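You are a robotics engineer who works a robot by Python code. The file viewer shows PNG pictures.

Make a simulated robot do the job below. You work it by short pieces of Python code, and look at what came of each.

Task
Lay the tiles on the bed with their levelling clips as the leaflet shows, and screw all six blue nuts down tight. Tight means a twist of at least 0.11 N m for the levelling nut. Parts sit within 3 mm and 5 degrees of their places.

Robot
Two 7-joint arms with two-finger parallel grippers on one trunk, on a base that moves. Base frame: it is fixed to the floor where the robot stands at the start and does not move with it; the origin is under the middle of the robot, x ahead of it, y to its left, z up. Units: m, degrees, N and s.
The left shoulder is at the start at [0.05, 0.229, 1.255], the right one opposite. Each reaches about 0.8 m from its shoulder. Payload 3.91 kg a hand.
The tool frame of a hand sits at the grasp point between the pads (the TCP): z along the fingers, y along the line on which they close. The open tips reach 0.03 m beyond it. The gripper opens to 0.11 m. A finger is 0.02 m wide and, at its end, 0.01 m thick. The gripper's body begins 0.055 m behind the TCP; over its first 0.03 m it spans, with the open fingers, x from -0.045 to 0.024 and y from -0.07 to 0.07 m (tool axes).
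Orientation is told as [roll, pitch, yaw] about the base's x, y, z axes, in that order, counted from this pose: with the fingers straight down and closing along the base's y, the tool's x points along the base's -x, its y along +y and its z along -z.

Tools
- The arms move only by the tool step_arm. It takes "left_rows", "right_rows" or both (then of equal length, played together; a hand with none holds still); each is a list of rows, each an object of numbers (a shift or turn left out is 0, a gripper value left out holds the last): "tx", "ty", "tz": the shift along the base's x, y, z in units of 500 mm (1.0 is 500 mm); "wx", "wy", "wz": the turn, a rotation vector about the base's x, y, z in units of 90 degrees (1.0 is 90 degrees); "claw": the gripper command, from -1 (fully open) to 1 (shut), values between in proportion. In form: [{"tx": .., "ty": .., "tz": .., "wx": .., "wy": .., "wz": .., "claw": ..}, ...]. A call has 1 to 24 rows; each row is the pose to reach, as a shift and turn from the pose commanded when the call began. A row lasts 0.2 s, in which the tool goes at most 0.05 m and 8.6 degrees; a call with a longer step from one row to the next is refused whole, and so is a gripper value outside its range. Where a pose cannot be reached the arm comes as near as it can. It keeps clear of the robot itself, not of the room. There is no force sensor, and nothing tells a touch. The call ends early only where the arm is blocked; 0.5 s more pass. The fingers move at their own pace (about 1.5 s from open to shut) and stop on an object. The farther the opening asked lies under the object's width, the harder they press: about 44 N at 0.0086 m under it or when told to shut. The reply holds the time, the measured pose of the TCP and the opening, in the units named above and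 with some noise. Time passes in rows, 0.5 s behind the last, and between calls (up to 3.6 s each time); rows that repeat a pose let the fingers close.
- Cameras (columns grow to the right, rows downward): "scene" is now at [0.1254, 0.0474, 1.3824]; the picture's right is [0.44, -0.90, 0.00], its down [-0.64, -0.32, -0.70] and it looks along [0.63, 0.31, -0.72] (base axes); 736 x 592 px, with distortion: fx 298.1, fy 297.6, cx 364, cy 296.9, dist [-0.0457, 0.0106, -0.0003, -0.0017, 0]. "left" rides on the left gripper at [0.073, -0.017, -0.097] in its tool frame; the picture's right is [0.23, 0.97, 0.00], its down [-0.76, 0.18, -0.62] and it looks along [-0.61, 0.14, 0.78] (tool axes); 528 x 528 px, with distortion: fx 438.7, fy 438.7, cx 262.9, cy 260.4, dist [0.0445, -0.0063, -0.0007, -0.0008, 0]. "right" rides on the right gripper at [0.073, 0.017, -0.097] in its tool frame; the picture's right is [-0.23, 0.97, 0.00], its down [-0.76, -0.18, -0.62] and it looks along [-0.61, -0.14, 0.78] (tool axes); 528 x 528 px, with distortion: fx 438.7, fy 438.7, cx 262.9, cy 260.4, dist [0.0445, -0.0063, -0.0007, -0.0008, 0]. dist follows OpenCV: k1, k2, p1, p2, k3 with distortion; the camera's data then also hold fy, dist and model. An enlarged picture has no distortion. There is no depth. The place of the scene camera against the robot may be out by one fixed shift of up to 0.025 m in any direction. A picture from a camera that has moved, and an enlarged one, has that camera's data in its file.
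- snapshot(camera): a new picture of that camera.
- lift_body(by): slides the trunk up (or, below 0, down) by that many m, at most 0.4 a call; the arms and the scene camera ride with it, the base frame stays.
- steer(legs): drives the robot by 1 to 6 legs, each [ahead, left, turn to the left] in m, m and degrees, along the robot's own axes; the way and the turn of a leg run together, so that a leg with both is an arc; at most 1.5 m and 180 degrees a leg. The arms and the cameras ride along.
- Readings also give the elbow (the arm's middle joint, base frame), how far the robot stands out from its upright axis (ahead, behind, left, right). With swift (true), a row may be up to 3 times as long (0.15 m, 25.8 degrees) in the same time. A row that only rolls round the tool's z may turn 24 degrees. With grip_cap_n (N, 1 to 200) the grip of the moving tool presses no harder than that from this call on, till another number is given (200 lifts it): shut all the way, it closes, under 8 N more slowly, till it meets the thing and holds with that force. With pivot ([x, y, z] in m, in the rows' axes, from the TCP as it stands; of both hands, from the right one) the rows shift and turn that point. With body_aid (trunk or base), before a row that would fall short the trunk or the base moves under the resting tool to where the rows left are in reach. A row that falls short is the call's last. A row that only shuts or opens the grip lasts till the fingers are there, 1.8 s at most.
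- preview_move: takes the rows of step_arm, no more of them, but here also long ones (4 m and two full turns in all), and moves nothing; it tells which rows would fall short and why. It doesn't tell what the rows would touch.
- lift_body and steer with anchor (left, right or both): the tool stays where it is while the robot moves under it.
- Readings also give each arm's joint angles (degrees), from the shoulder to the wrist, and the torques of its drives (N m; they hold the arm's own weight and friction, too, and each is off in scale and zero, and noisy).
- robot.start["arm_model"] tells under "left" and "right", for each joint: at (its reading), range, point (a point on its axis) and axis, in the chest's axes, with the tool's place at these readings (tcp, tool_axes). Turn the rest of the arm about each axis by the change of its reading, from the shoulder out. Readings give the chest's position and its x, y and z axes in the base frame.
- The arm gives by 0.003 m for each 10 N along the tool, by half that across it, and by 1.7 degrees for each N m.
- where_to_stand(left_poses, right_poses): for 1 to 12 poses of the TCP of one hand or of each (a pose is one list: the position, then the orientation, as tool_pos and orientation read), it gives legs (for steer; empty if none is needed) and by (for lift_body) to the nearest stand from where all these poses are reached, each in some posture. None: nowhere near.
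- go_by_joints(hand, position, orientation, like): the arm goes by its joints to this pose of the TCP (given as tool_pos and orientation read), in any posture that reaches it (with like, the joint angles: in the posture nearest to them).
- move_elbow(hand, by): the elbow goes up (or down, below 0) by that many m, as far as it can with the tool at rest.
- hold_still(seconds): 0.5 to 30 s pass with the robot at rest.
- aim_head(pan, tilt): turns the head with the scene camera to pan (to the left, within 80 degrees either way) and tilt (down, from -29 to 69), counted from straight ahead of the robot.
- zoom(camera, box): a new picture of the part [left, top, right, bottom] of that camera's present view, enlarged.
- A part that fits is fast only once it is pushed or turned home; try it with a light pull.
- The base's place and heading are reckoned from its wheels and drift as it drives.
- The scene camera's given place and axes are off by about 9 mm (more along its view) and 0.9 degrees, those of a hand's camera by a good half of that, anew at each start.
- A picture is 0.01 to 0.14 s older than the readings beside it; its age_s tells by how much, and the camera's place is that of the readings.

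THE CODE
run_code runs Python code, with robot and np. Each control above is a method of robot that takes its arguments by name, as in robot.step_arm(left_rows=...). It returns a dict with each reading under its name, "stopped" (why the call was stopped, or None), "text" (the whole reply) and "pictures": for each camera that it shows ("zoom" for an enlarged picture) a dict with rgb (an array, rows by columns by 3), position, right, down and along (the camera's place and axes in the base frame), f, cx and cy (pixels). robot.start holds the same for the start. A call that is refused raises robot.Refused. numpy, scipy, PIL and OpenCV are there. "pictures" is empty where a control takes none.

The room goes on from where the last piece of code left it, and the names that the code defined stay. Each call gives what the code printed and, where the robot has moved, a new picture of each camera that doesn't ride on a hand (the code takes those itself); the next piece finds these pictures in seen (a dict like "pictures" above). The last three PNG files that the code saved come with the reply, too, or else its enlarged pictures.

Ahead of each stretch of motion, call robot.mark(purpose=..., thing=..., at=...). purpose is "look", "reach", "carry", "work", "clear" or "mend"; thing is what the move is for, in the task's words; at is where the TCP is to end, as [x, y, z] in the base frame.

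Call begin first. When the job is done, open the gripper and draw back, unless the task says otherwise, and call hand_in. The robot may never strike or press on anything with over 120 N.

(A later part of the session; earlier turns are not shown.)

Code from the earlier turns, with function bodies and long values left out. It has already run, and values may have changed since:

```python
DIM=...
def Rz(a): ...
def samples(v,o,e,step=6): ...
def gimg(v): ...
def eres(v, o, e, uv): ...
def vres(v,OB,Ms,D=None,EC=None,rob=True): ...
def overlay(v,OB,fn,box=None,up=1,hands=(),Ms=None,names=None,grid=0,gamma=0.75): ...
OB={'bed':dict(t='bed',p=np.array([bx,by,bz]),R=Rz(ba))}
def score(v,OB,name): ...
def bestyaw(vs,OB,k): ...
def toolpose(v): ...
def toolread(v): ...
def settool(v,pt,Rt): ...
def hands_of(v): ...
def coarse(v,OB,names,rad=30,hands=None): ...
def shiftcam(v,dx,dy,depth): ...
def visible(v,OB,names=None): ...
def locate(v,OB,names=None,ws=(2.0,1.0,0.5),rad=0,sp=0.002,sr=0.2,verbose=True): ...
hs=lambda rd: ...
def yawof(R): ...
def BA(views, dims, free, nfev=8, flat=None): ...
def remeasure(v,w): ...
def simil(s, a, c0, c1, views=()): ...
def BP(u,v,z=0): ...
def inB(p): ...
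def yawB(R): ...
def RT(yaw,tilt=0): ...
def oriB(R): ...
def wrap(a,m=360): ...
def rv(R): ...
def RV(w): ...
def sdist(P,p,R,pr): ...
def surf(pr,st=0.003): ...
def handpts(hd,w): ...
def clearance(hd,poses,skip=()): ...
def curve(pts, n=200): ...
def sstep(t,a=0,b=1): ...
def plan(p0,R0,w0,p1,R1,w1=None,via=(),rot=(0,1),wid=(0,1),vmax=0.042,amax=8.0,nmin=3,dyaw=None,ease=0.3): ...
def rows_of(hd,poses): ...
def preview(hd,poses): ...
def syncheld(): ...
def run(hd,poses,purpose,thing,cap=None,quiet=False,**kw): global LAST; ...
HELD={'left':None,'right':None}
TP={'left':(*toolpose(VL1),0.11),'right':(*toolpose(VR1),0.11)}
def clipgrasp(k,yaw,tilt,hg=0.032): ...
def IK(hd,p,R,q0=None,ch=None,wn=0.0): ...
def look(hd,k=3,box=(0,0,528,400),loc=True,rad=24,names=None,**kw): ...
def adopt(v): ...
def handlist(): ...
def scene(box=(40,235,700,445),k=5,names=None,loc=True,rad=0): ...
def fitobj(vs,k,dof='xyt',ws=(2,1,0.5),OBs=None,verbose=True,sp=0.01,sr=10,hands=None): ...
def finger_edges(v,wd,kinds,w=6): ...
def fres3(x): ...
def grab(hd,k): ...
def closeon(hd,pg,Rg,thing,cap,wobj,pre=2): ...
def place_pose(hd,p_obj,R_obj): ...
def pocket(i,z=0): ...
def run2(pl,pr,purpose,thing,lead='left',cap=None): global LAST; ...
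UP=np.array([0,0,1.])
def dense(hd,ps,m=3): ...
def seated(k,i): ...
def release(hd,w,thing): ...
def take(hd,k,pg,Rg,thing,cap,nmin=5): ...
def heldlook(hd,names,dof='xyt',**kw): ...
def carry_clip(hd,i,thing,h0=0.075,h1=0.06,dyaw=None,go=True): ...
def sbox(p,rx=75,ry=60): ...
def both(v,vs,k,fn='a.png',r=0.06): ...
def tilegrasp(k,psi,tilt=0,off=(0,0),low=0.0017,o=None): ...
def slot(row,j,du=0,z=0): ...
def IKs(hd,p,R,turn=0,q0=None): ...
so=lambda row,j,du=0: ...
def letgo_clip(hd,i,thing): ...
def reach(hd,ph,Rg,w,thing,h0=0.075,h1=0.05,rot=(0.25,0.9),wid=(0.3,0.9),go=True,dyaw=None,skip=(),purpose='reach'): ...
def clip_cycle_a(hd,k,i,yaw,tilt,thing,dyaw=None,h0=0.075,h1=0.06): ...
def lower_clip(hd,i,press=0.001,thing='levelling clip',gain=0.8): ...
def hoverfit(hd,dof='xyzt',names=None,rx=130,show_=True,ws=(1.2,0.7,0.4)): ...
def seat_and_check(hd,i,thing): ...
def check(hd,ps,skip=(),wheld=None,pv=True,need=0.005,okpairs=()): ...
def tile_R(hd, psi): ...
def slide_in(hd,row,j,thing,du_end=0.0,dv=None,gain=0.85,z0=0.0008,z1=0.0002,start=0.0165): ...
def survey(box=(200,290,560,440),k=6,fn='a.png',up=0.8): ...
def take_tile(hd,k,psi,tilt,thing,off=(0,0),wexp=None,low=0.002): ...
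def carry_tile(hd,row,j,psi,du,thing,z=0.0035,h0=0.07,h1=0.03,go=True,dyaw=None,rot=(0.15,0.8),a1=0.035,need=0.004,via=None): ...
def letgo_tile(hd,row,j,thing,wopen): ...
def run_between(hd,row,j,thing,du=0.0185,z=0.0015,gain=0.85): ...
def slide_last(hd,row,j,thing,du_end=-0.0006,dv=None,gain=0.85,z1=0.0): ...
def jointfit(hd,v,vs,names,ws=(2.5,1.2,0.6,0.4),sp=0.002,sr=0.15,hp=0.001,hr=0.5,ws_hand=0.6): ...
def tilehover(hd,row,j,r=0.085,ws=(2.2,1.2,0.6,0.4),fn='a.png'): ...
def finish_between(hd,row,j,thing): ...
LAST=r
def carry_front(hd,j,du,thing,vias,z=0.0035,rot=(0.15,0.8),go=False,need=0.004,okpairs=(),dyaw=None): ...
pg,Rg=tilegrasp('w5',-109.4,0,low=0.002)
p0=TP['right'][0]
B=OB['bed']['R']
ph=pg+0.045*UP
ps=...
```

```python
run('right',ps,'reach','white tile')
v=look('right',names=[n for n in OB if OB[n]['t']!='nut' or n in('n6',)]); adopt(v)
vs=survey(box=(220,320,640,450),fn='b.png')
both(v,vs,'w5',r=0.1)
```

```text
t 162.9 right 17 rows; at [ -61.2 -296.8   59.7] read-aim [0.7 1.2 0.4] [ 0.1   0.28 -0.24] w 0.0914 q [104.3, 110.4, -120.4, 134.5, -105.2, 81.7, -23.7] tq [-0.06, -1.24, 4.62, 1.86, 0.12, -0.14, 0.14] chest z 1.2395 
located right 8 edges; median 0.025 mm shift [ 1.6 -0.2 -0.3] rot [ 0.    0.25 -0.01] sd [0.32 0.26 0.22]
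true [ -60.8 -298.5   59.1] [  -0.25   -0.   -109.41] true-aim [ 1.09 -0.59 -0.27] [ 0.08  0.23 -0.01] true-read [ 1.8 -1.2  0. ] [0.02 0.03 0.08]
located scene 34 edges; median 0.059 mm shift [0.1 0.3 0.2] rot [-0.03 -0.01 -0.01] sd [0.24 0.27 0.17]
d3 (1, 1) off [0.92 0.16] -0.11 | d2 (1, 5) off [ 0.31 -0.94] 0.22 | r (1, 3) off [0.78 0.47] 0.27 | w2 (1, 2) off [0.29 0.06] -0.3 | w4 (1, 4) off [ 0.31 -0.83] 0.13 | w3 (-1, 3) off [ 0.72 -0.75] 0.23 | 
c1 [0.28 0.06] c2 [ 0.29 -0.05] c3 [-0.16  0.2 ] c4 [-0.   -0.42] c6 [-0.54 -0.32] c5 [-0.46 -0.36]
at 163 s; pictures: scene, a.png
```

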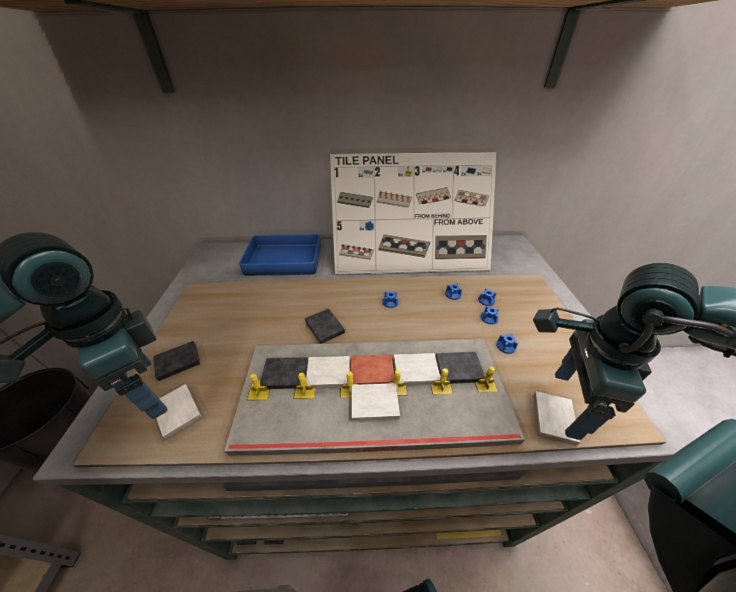

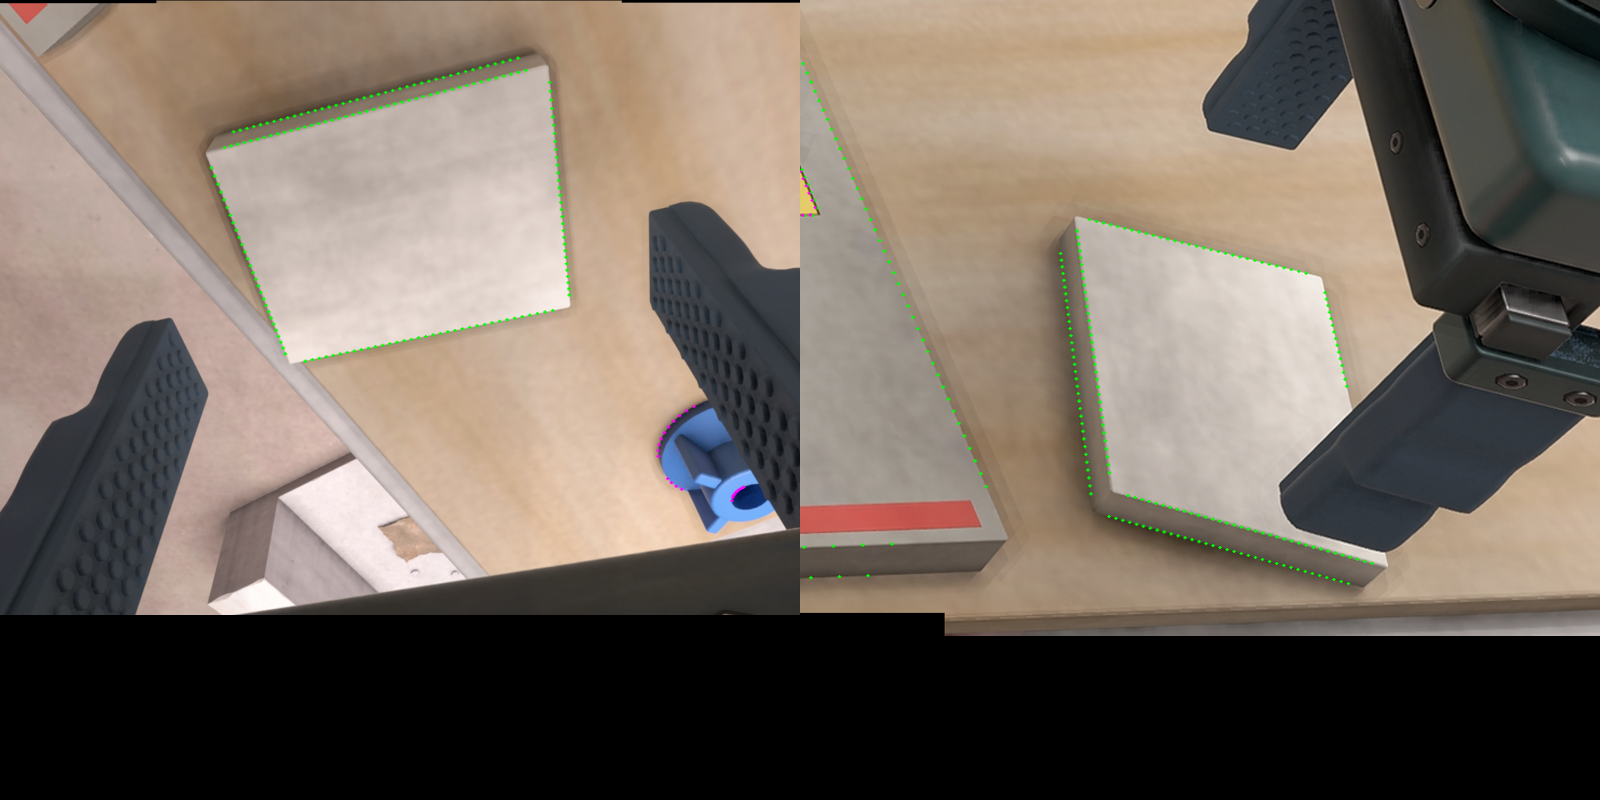

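```python
v=take_tile('right','w5',-109.4,0,'white tile',wexp=DIM['TL'])
ps=carry_front('right',5,0.023,'white tile',[('s',0,0,0.04),('s',-0.003,0.005,0.055),('e',-0.022,-0.06,0.04),('e',-0.018,-0.005,0.03),('e',-0.01,0,0.008)],rot=(0.08,0.88),z=0.004,go=True)
print({k:round(float(x[0])*1000,1) for k,x in CLR.items() if x[0]<0.03})
v,vs=tilehover('right',-1,5)
```

```text
grasp clear hand-board 2.0@0 hand-w5 8.5@0 hand-c5 44.8@0 hand-bed 45.4@0 hand-n6 70.9@0
t 165.7 right 6 rows; at [ -62.2 -295.8   14.2] read-aim [-0.3  2.2 -0.1] [-0.26 -0.12 -0.14] w 0.0742 q [100.1, 106.4, -127.5, 131.5, -111.6, 71.8, -20.5] tq [0.73, -0.59, 4.54, 2.39, 0.16, -0.05, 0.18] chest z 1.2395 
w5 at [ -61.97 -298.06  -17.66] ori [ 0.    0.   70.73] moved [-0.1  -0.1  -0.03] [0.   0.   0.17] edges [5] pts 242 med 0.070 sd [0.04 0.06 0.09 0.08]
[-0.1275 -0.0599 32.0262]
[ -62.1 -297.2   29.7] [   0.     0.  -109.4]
[ -63.1 -292.7   43.2] [   0.     0.  -103.2]
[ -64.3 -285.3   51.7] [  0.    0.  -95.6]
[ -65.5 -276.2   57.2] [  0.    0.  -87.9]
[ -66.6 -266.2   60.9] [  0.    0.  -80.2]
[ -67.6 -255.4   63.4] [  0.    0.  -72.6]
[ -68.4 -244.2   64.9] [  0.    0.  -64.9]
[ -68.9 -232.7   65.5] [  0.    0.  -57.2]
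[ -69.3 -221.2   65.4] [  0.    0.  -49.6]
[ -69.4 -209.8   64.6] [  0.    0.  -41.9]
[ -69.1 -198.7   63. ] [  0.    0.  -34.3]
[ -68.4 -188.1   60.7] [  0.    0.  -26.6]
[ -67.3 -178.2   57.5] [  0.    0.  -18.9]
[ -65.5 -169.2   53.2] [  0.    0.  -11.3]
[ -62.8 -162.2   48.1] [ 0.   0.  -4.3]
[ -59.6 -158.1   42.7] [ 0.   0.  -0.1]
[ -53.7 -156.4   36. ] [ 0.   0.  -0.1]
right 17 rows; clear: w5-bed 4.3@50 w5-board 5.1@0 hand-bed 6.3@50 hand-board 7.1@0 w5-c6 8.3@50 | every row is in reach
t 169.5 right 17 rows; at [ -55.3 -154.    36.8] read-aim [-1.6  2.4  0.8] [ 0.1  -0.1  -0.01] w 0.0742 q [93.7, 74.8, -119.2, 135.6, -108.4, 71.4, -96.0] tq [5.87, 0.79, 4.58, 2.55, 0.13, -0.08, 0.23] chest z 1.2394 
{('hand', 'board'): 7.1, ('hand', 'bed'): 6.3, ('hand', 'c5'): 20.8, ('hand', 'c6'): 26.9, ('w5', 'board'): 5.1, ('w5', 'bed'): 4.3, ('w5', 'd2'): 26.3, ('w5', 'c5'): 8.4, ('w5', 'c6'): 8.3, ('w5', 'w4'): 26.7}
located scene 36 edges; median 0.059 mm shift [ 0.   0.5 -0. ] rot [-0.03 -0.02 -0.03] sd [0.39 0.57 0.35]
true [ -54.6 -155.3   36.7] [0.19 0.08 0.02] true-aim [-0.95  1.1   0.66] [0.19 0.08 0.15] true-read [-1.1 -1.5  0.1] [-0.18  0.17  0.17]
w5 at [ -54.68 -155.36    4.77] [  -0.23   -0.14 -179.95] held [-0.01 -0.14 31.91] edges 21 5 med 0.044 0.113
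off slot [-24.11   1.13   4.77] clips [array([-0.54, -0.32]), array([-0.46, -0.36])]
at 170 s; pictures: scene, a.png
```

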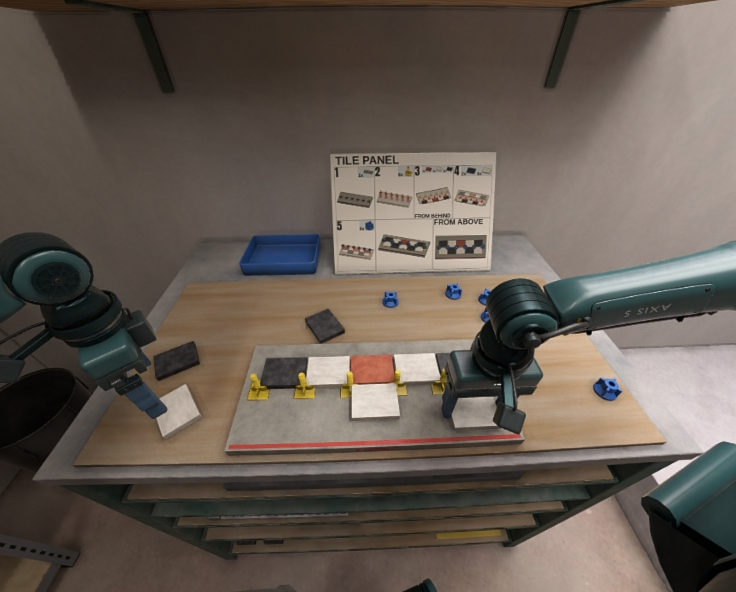

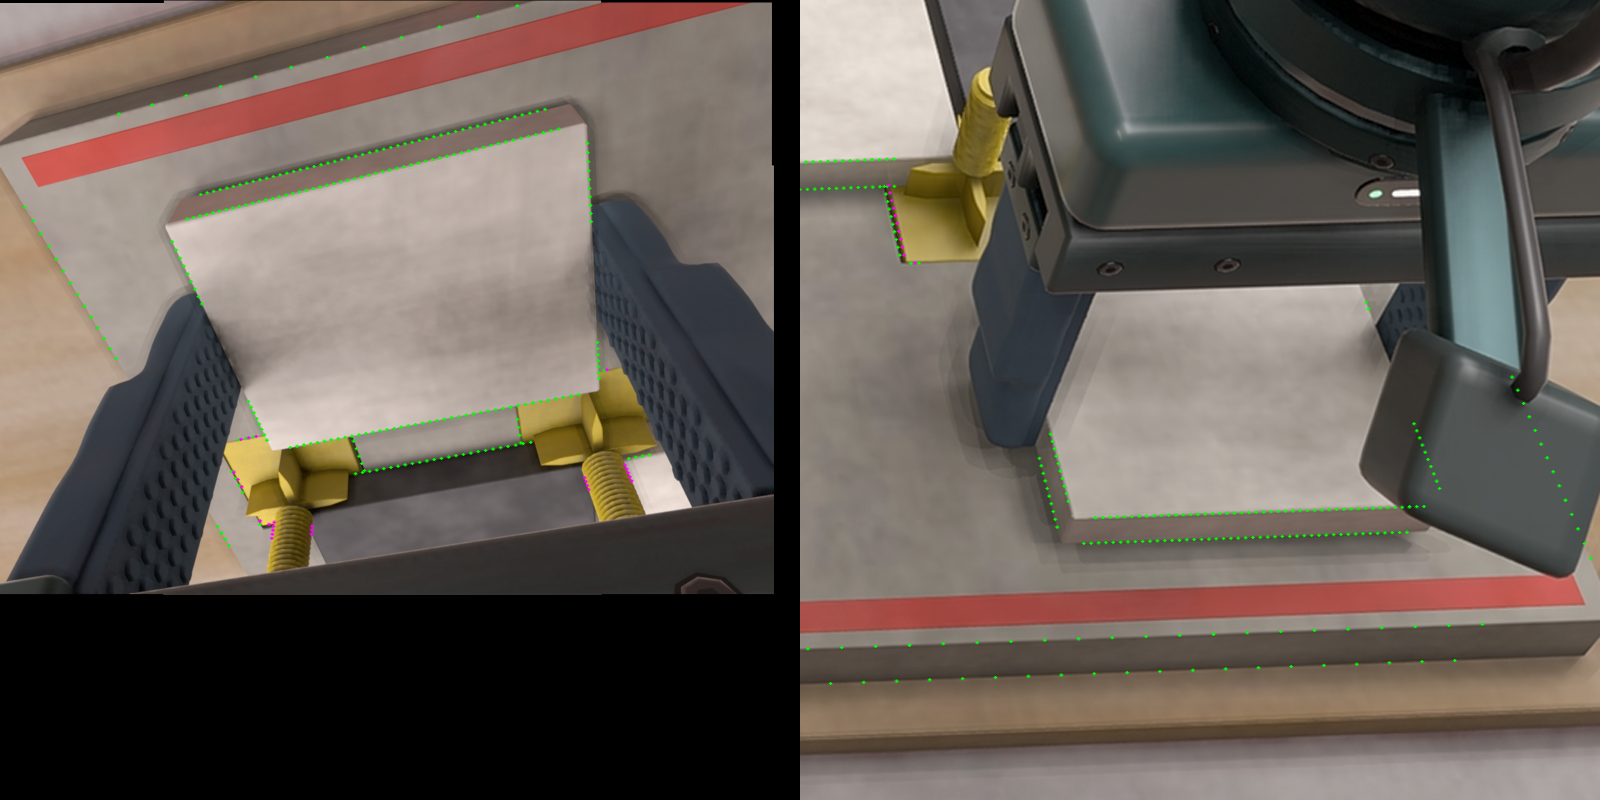

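```python
slide_in('right',-1,5,'white tile',du_end=0.0002,z1=0,gain=0.7)
v,vs=tilehover('right',-1,5,ws=(1,0.5,0.4))
```

```text
w5-c6 -0.2@5 w5-c5 0.1@7 w5-bed 0.2@7 hand-bed 2.2@7 w5-d2 3.5@7 | every row is in reach
t 171.3 right 8 rows; at [ -30.1 -156.1   32.2] read-aim [0.7 0.1 0.3] [ 0.07 -0.08 -0.23] w 0.0742 q [93.4, 73.7, -118.3, 130.7, -106.3, 70.4, -99.9] tq [6.48, -0.03, 4.86, 1.83, 0.17, 0.07, 0.19] chest z 1.2394 
located scene 39 edges; median 0.061 mm shift [-0.1  0.5  0.2] rot [-0.05 -0.03 -0.02] sd [0.34 0.47 0.31]
true [ -30.1 -158.    31.4] [ 0.08 -0.05 -0.03] true-aim [ 0.69 -1.84 -0.52] [ 0.05 -0.03 -0.02] true-read [ 0.8 -1.2 -1. ] [-0.24  0.1   0.24]
w5 at [ -30.02 -158.06   -0.51] [  0.03   0.13 179.98] held [-0.05 -0.12 31.91] edges 12 5 med 0.027 0.079
off slot [ 0.55 -1.57 -0.51] clips [array([-0.54, -0.32]), array([-0.46, -0.36])]
at 171 s; pictures: scene, a.png
```

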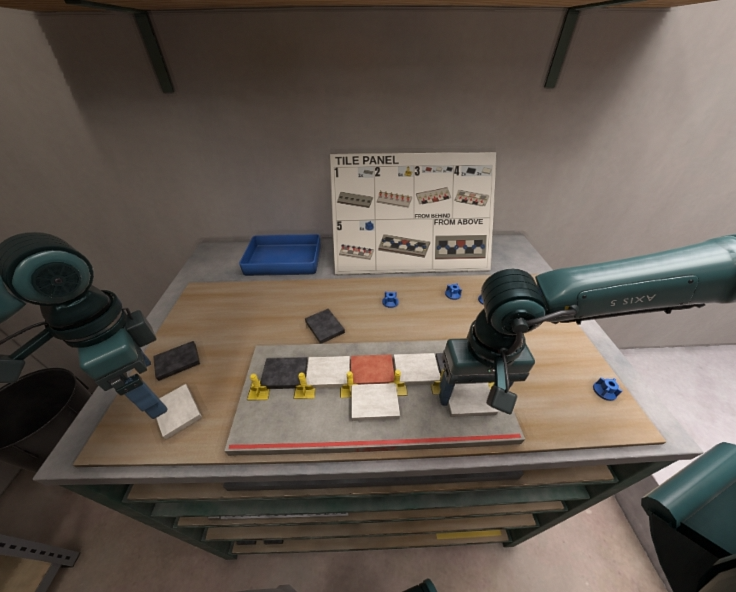

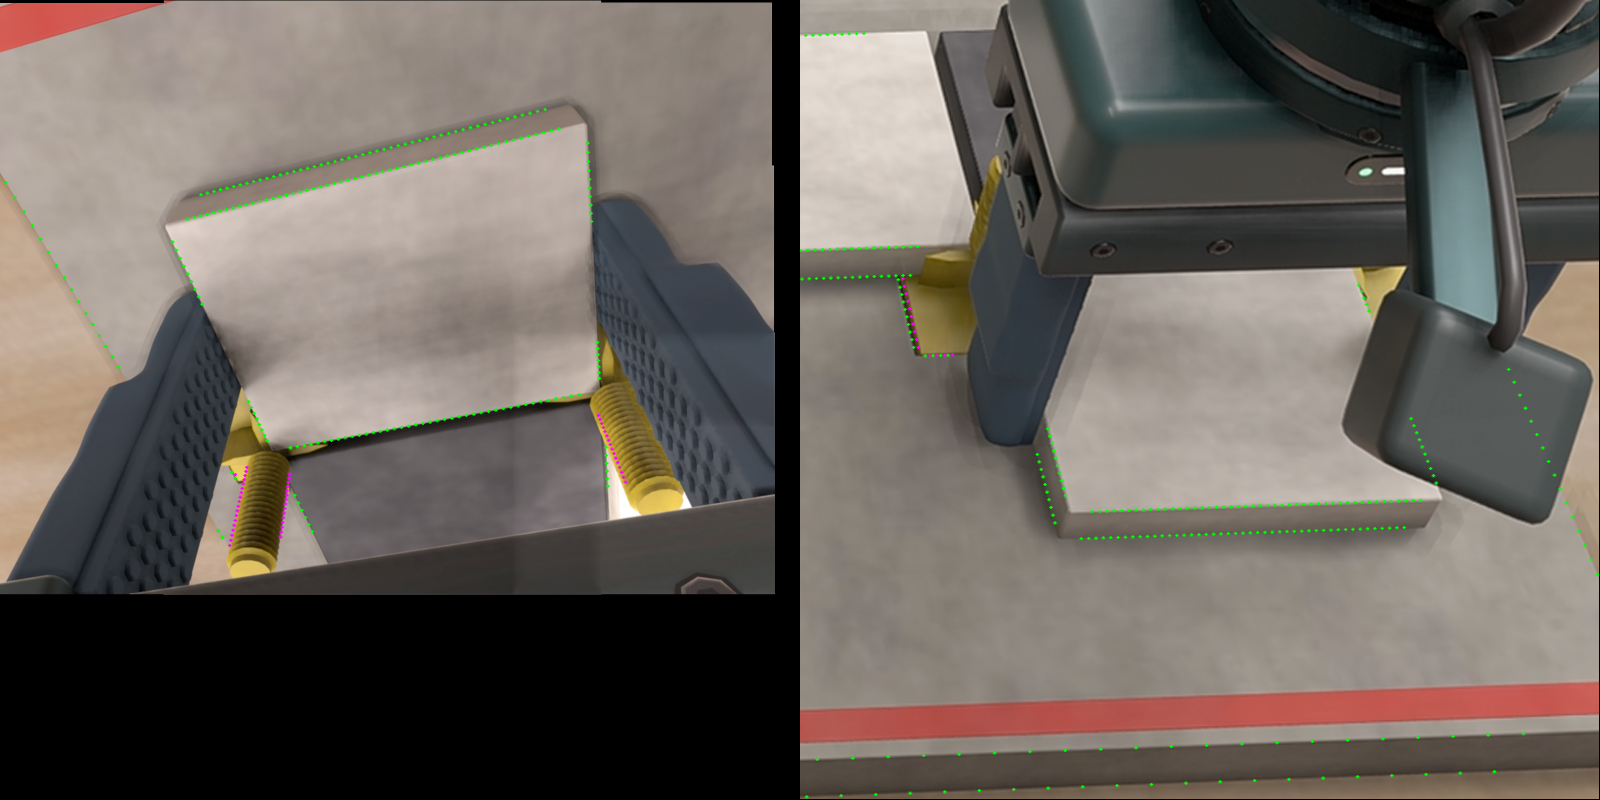

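```python
letgo_tile('right',-1,5,'white tile',0.086)
print(np.round(inB(OB['d4']['p'])*1000,1),yawB(OB['d4']['R']))
# which local x sign is toward the robot when laid at psi=0?
for off in (0.012,-0.012):
    pg,Rg=tilegrasp('d4',-59.3,0,off=(off,0),low=0.002)
    print(off,np.round(inB(pg)*1000,1),'tile centre in tool',np.round(Rg.T@(OB['d4']['p']-pg)*1000,1),clearance('right',[(pg,Rg,0.09)]))
```

```text
[160.7  95.8 -17.6] 120.65501735004757
0.012 [154.6 106.1  14.4] tile centre in tool [-12.  -0.  32.] hand-bed 1.2@0 hand-board 2.0@0 hand-d4 7.5@0 hand-w2 36.3@0 hand-d3 50.9@0
-0.012 [166.8  85.4  14.4] tile centre in tool [12.  0. 32.] hand-board 2.0@0 hand-d4 7.5@0 hand-bed 13.4@0 hand-w2 48.4@0 hand-r 53.7@0
at 172 s; pictures: scene
```

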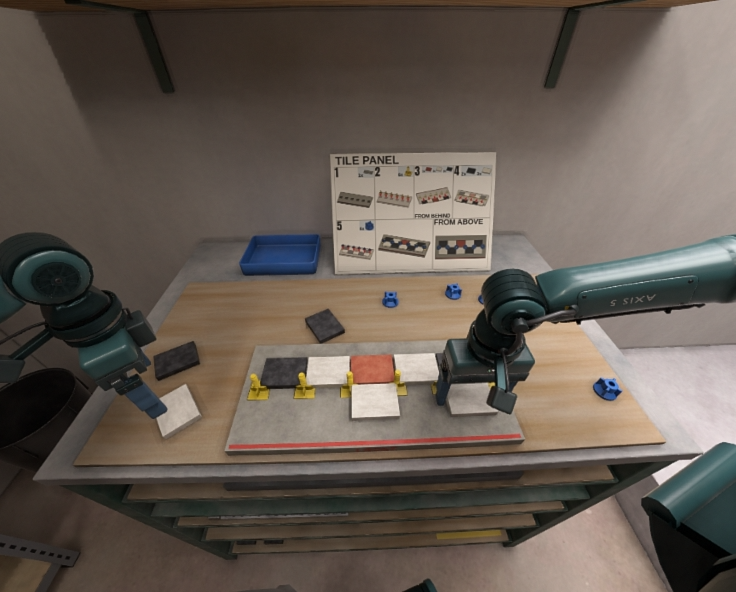

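```python
for oy in (0.001,-0.001):
    pg,Rg=tilegrasp('d4',-59.3,0,off=(0.009,oy),low=0.002); print(oy,clearance('right',[(pg,Rg,0.086)]))
OFFD=(0.009,-0.001)
pg,Rg=tilegrasp('d4',-59.3,0,off=OFFD,low=0.002)
p0=TP['right'][0]; B=OB['bed']['R']; ph=pg+0.05*UP
ps=plan(*TP['right'],ph,Rg,0.086,via=[p0+0.05*UP,p0+B@[0,0,0.08],p0+B@[0.01,0.03,0.085],ph+B@[-0.04,-0.06,0.04],ph+0.025*UP],rot=(0.2,0.9),wid=(0.3,0.8))
for p,R,w in ps: print(np.round(inB(p)*1000,1),np.round(oriB(R),1),round(w,3))
check('right',ps,need=0.003)
print({k:round(float(x[0])*1000,1) for k,x in CLR.items() if x[0]<0.03})
run('right',ps,'reach','dark tile')
v=look('right',names=[n for n in OB if OB[n]['t']!='nut']); adopt(v)
vs=survey(box=(220,290,560,450),fn='b.png')
both(v,vs,'d4',r=0.1)
```

```text
0.001 hand-board 2.0@0 hand-bed 3.6@0 hand-d4 4.5@0 hand-w2 38.7@0 hand-d3 54.0@0
-0.001 hand-board 2.0@0 hand-d4 4.5@0 hand-bed 5.3@0 hand-w2 40.3@0 hand-d3 54.5@0
[ -30.1 -157.9   46.9] [ 0.1 -0.1 -0. ] 0.086
[ -26.3 -151.4   80. ] [ 0.1 -0.1 -0.3] 0.086
[ -13.3 -131.4   96.1] [ 0.1 -0.  -8.1] 0.086
[   4.3 -105.9  102.3] [  0.1  -0.  -15.8] 0.086
[ 25.5 -76.  104.4] [  0.1  -0.  -23.6] 0.086
[ 49.3 -43.2 103.9] [  0.   -0.  -31.2] 0.086
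[ 73.3 -10.4 101.5] [  0.   -0.  -38.2] 0.086
[97.4 22.2 97.6] [  0.   -0.  -44.8] 0.086
[121.3  54.7  91.7] [  0.   -0.  -51.2] 0.086
[142.7  83.9  83.2] [  0.   -0.  -57.1] 0.086
[154.8 100.8  72.5] [ -0.    0.  -59.3] 0.086
[157.  104.   64.4] [  0.    0.  -59.3] 0.086
right 12 rows; clear: hand-w5 5.3@1 hand-c6 5.8@0 hand-bed 6.8@0 hand-c5 6.8@0 hand-w4 22.0@1 | every row is in reach
{('hand', 'board'): 24.1, ('hand', 'bed'): 6.8, ('hand', 'd2'): 22.4, ('hand', 'w4'): 22.0, ('hand', 'w5'): 5.3, ('hand', 'c5'): 6.8, ('hand', 'c6'): 5.8}
t 174.7 right 12 rows; at [156.6 108.   65.9] read-aim [-0.4  4.   1.6] [-0.26 -0.15 -0.34] w 0.0862 q [89.9, 15.1, -105.8, 59.3, -82.1, 76.7, -56.7] tq [16.06, 1.29, 4.82, 0.13, 0.12, -0.14, 0.22] chest z 1.2379 
located right 6 edges; median 0.055 mm shift [-0.7  2.2  1.7] rot [ 0.22 -0.07 -0.04] sd [0.5  0.39 0.3 ]
true [157.2 106.6  65.9] [  0.21   0.09 -59.34] true-aim [0.21 2.6  1.58] [ 0.18 -0.13 -0.04] true-read [ 1.2 -0.9  1. ] [0.47 0.01 0.39]
located scene 37 edges; median 0.057 mm shift [-0.   0.1  0.4] rot [-0.   -0.   -0.01] sd [0.14 0.22 0.15]
d3 (1, 1) off [0.91 0.15] -0.11 | d2 (1, 5) off [ 0.29 -0.96] 0.22 | r (1, 3) off [0.73 0.48] 0.25 | w2 (1, 2) off [0.27 0.01] -0.32 | w4 (1, 4) off [ 0.31 -0.84] 0.18 | w3 (-1, 3) off [ 0.7  -0.71] 0.24 | w5 (-1, 5) off [ 0.05 -1.13] 0.08 | 
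c1 [0.26 0.07] c2 [ 0.26 -0.08] c3 [-0.18  0.19] c4 [-0.06 -0.36] c6 [-0.52 -0.31] c5 [ 0.05 -0.68]
at 175 s; pictures: scene, b.png, a.png
```

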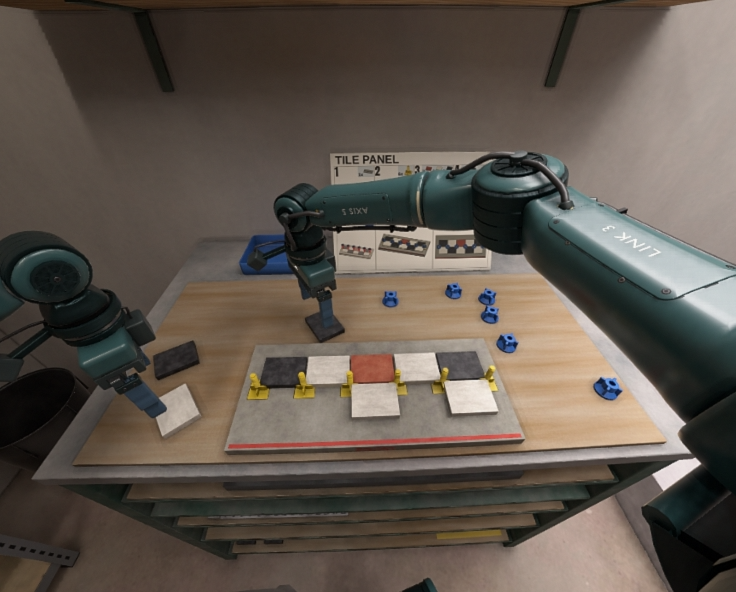

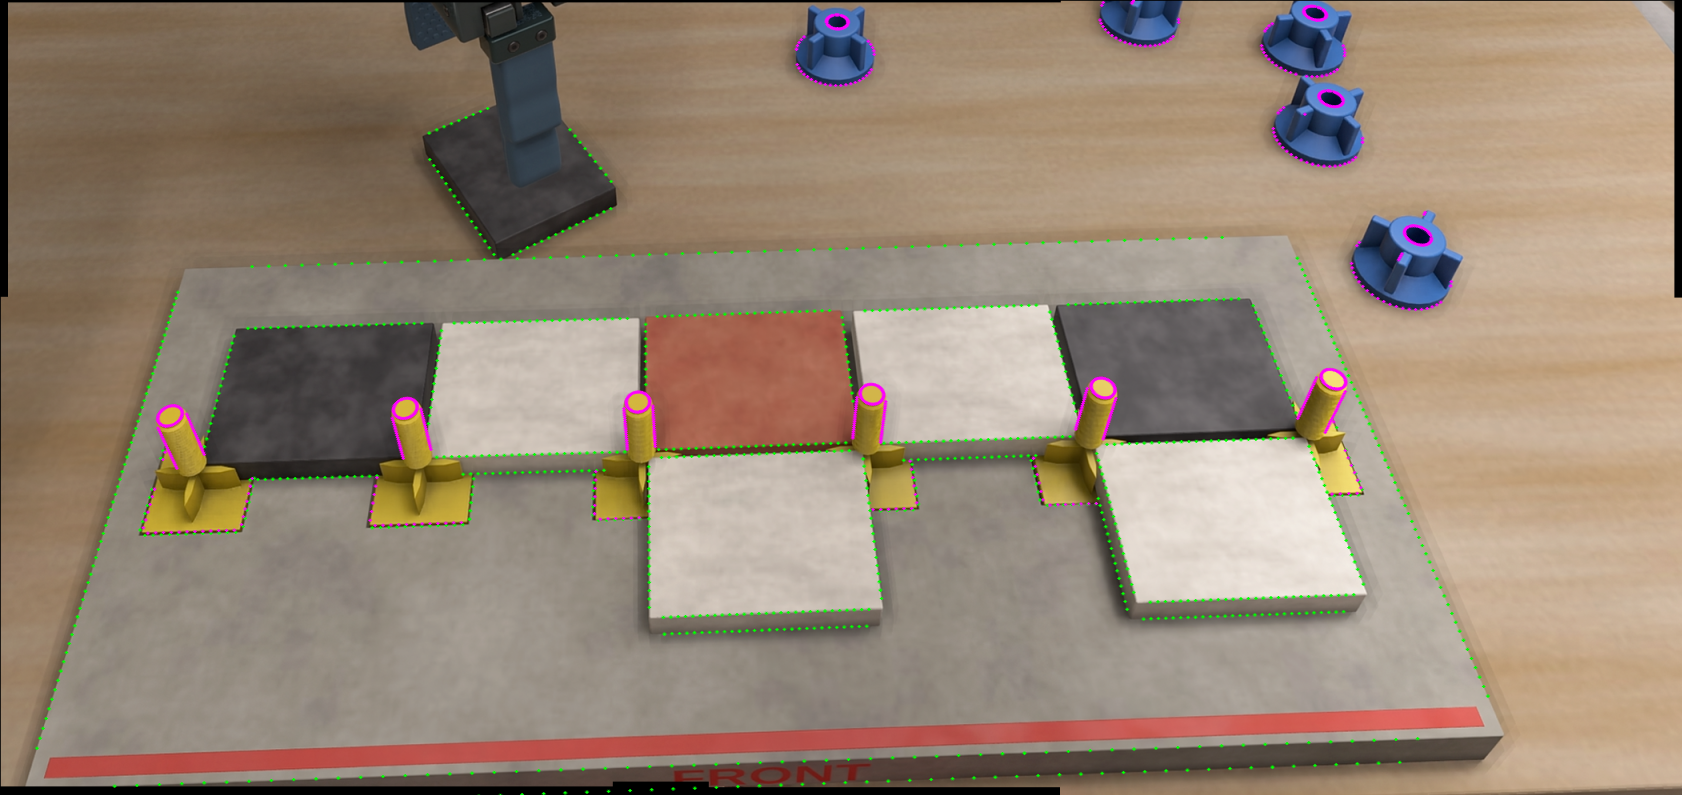

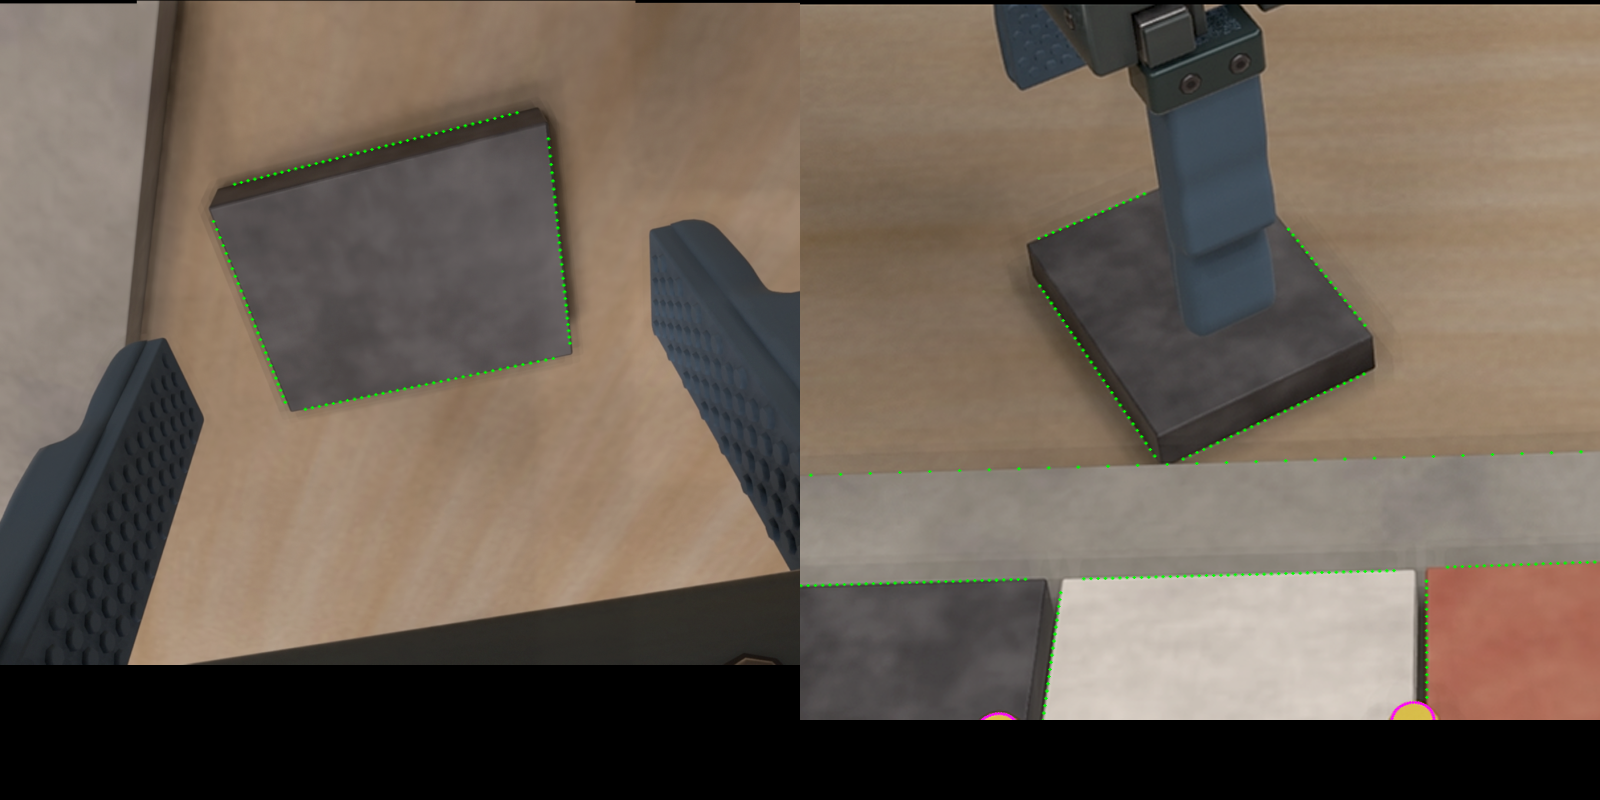

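```python
v=take_tile('right','d4',-59.3,0,'dark tile',off=OFFD,wexp=DIM['TL'])
ps=carry_front('right',4,0.036,'dark tile',[('s',0,0,0.075),('s',0,0,0.09),('s',-0.04,-0.03,0.098),('e',0.07,0.035,0.078),('e',-0.015,0,0.078),('e',-0.006,0,0.02)],rot=(0.15,0.75),z=0.016)
print({k:round(float(x[0])*1000,1) for k,x in CLR.items() if x[0]<0.03})
```

```text
grasp clear hand-board 2.0@0 hand-d4 4.5@0 hand-bed 5.3@0 hand-w2 40.3@0 hand-d3 54.5@0
t 176.7 right 6 rows; at [155.3 104.2  14.3] read-aim [-1.7  0.2 -0. ] [-0.22 -0.02 -0.34] w 0.0744 q [84.6, 13.9, -107.0, 56.0, -84.1, 72.2, -58.1] tq [16.22, 1.18, 4.7, 0.23, 0.17, -0.09, 0.21] chest z 1.2379 
d4 at [161.63  95.61 -17.5 ] ori [  0.     0.   120.79] moved [ 0.9  -0.14  0.14] [0.   0.   0.13] edges [4] pts 183 med 0.065 sd [0.06 0.07 0.09 0.09]
[-9.583  -0.302  31.8631]
[157.  104.   29.5] [  0.    0.  -59.3]
[154.4 102.   63. ] [  0.    0.  -59.3]
[139.9  90.   88.6] [  0.    0.  -53.2]
[120.4  73.9  99.4] [  0.    0.  -45.6]
[ 97.4  55.2 105.9] [  0.   0. -38.]
[ 71.5  34.5 110. ] [  0.    0.  -30.5]
[ 43.2  12.4 112.1] [  0.    0.  -22.9]
[ 12.7 -10.8 112. ] [  0.    0.  -15.3]
[-19.1 -34.3 108.6] [ 0.   0.  -7.9]
[-50.6 -56.7  99.3] [ 0.   0.  -1.2]
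[-74.5 -73.5  78.7] [ 0.   0.  -0.1]
[-78.  -77.8  56.7] [ 0.   0.  -0.1]
[-76.2 -77.9  47.9] [ 0.   0.  -0.1]
right 13 rows; clear: d4-w3 5.2@38 d4-board 5.2@0 d4-w5 6.3@38 hand-board 7.1@0 hand-w5 9.3@38 | every row is in reach
{('hand', 'board'): 7.1, ('hand', 'bed'): 10.2, ('d4', 'board'): 5.2, ('d4', 'bed'): 14.3, ('d4', 'c4'): 23.6, ('hand', 'w3'): 9.8, ('d4', 'w3'): 5.2, ('d4', 'c6'): 23.8, ('hand', 'w5'): 9.3, ('d4', 'w5'): 6.3}
at 177 s; pictures: scene, 1335_zoom.png, 1336_zoom.png, 1337_zoom.png
```

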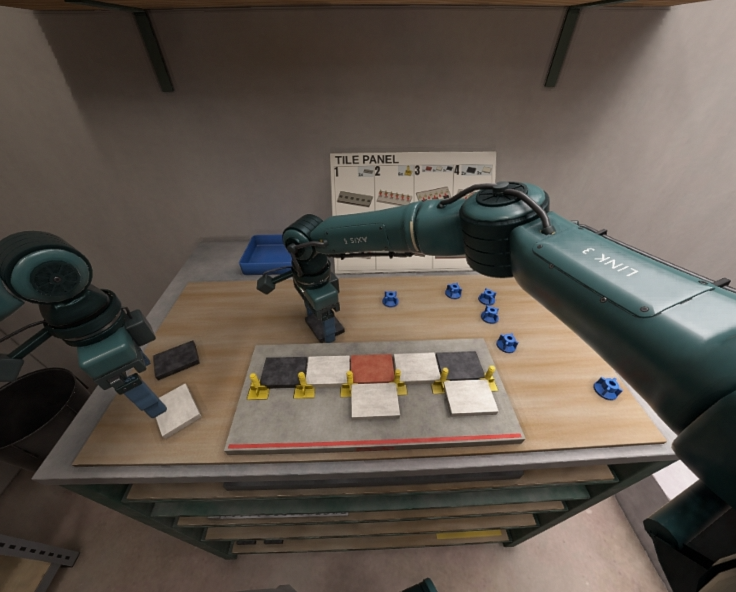

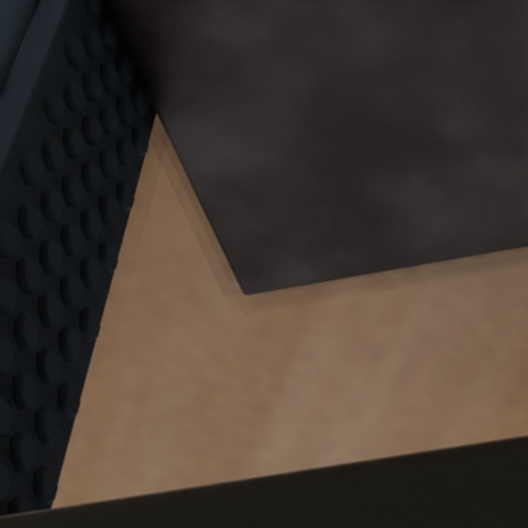

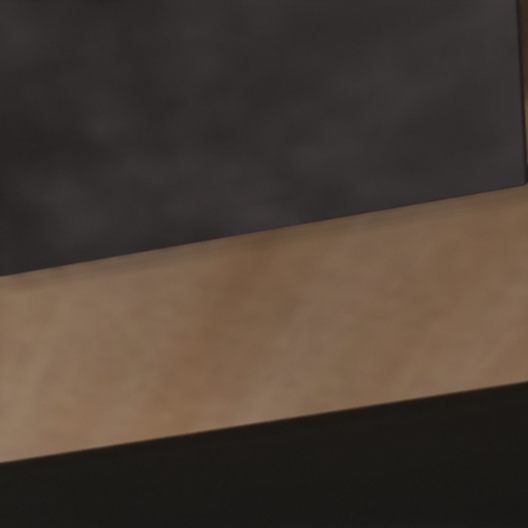

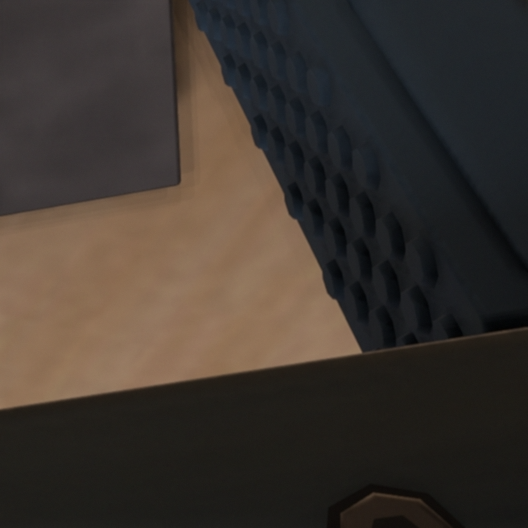

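```python
run('right',ps,'carry','dark tile')
v,vs=tilehover('right',-1,4)
```

```text
t 179.8 right 13 rows; at [-77.4 -78.   47.6] read-aim [-1.2 -0.1 -0.2] [-0.4  -0.5  -0.06] w 0.0743 q [94.4, 55.9, -117.0, 136.2, -106.0, 72.8, -77.1] tq [8.66, 0.67, 4.93, 2.2, 0.29, 0.03, 0.18] chest z 1.2378 
located scene 33 edges; median 0.048 mm shift [-0.5  1.  -0.2] rot [-0.08 -0.08 -0.05] sd [0.41 0.49 0.32]
true [-77.5 -79.   47.3] [-0.49 -0.33 -0.21] true-aim [-1.31 -1.1  -0.57] [-0.5  -0.33 -0.12] true-read [ 0.9 -1.5 -0.9] [-0.01  0.17  0.03]
d4 at [-67.88 -79.41  15.84] [  0.45   0.23 179.73] held [-9.4  -0.08 31.51] edges 16 3 med 0.028 0.041
off slot [-37.31  -1.17  15.84] clips [array([-0.06, -0.36]), array([-0.52, -0.31])]
at 180 s; pictures: scene, a.png
```

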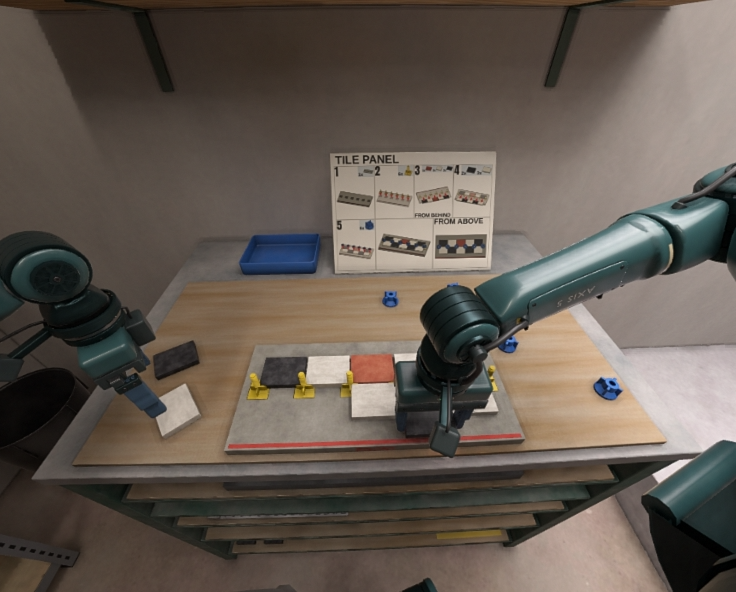

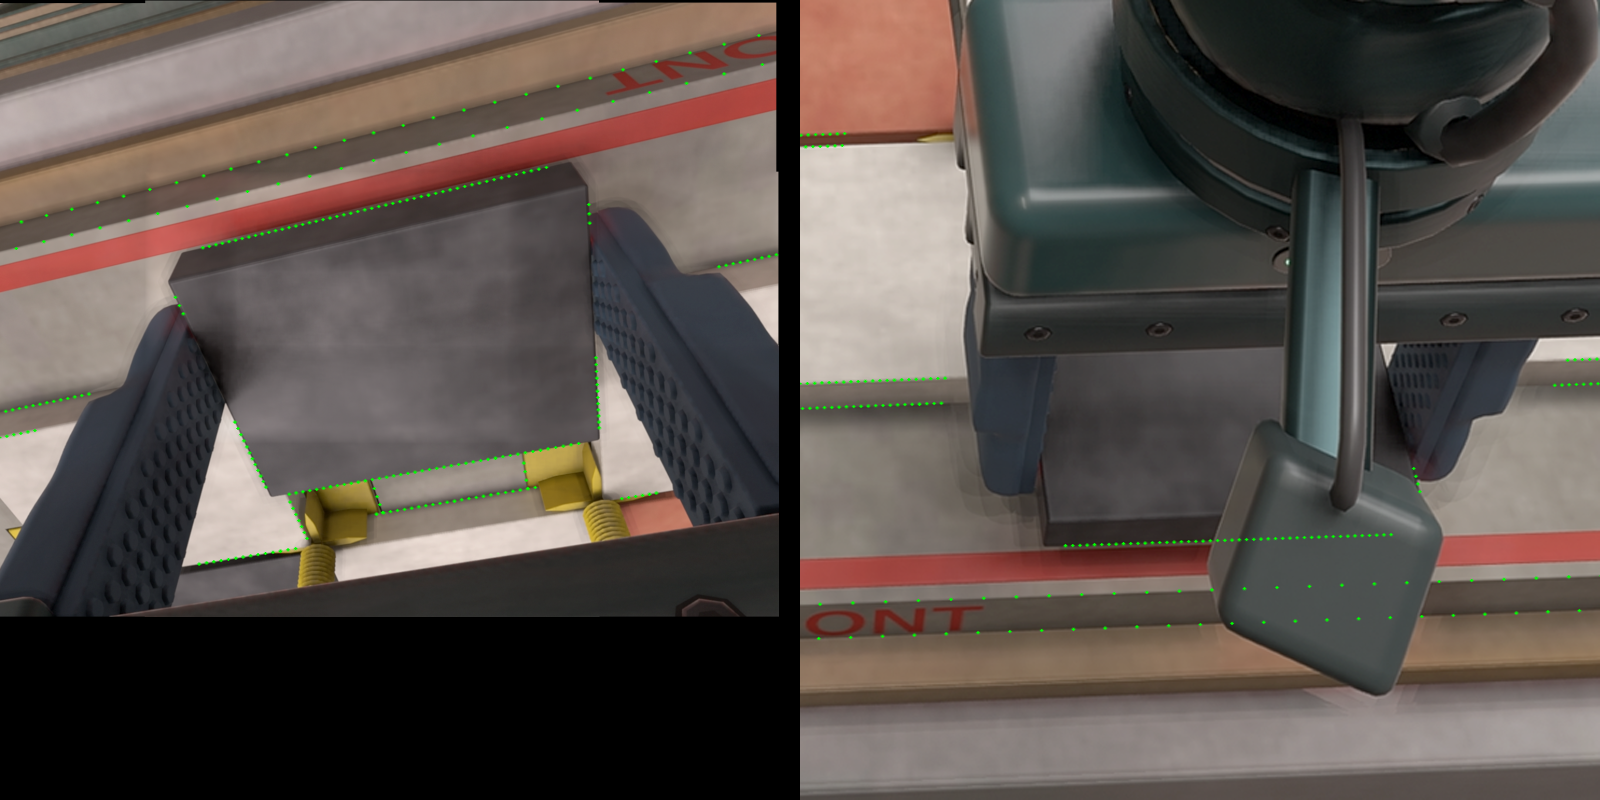

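```python
def set_between(hd,j,du,dv,thing,gain=0.8):
    k=HELD[hd][0]; o=OB[k]; q=inB(o['p']); s=inB(slot(-1,j)); vt=s[1]+dv; vt=vt+(1-gain)*(q[1]-vt)
    Ro=OB['bed']['R']@Rz(np.pi*round(yawB(o['R'])/180)); Ro=RV(gain*rv(Ro@o['R'].T))@o['R']; w=TP[hd][2]; ps=[]
    for a,b,z in [(0.3,0.8,q[2]-0.002),(0.5,1,0.008),(0.8,1,0.003),(1,1,0.0006),(1,1,0.0)]:
        p,R=place_pose(hd,BP(q[0]+a*(s[0]-du-q[0]),q[1]+b*(vt-q[1]),z),RV(b*rv(Ro@o['R'].T))@o['R']); ps.append((p,R,w))
    print(clearance(hd,[(p,R,LAST[hd+'_width']) for p,R,w in ps]),'|',preview(hd,ps))
    return ps
ps=set_between('right',4,0.0335,-0.0003,'dark tile')
p,R,w=ps[-1]; B=OB['bed']['R']
print(preview('right',ps+[(p+B@[-0.015,0,0.014],R,w),(p+B@[-0.036,0,0.012],R,w),(p+B@[-0.036,0,0.0],R,w)]))
run('right',ps,'carry','dark tile')
v,vs=tilehover('right',-1,4,ws=(1,0.5,0.4))
```

```text
d4-bed 0.2@4 hand-bed 1.6@4 d4-w3 2.8@4 d4-w5 3.8@3 hand-w5 3.9@3 | every row is in reach
every row is in reach
t 180.9 right 5 rows; at [-72.8 -75.8  32.6] read-aim [0.7 2.8 1.1] [ 0.14 -0.25 -0.34] w 0.0743 q [92.1, 55.5, -117.9, 134.4, -108.5, 70.9, -77.7] tq [7.09, 0.17, 4.25, 2.17, 0.23, -0.09, 0.27] chest z 1.2378 
located scene 32 edges; median 0.052 mm shift [-0.6  0.7 -0.2] rot [-0.06 -0.1  -0.03] sd [0.43 0.49 0.33]
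true [-73.1 -78.5  31.7] [ 0.08 -0.56 -0.19] true-aim [0.49 0.04 0.23] [ 0.22 -0.41 -0.19] true-read [ 0.4 -1.6  1.3] [-0.04 -0.08  0.02]
d4 at [-63.54 -78.53   0.54] [ -0.25   0.45 179.88] held [-9.22 -0.02 31.27] edges 17 3 med 0.039 0.072
off slot [-32.98  -0.28   0.54] clips [array([-0.06, -0.36]), array([-0.52, -0.31])]
at 181 s; pictures: scene, a.png
```

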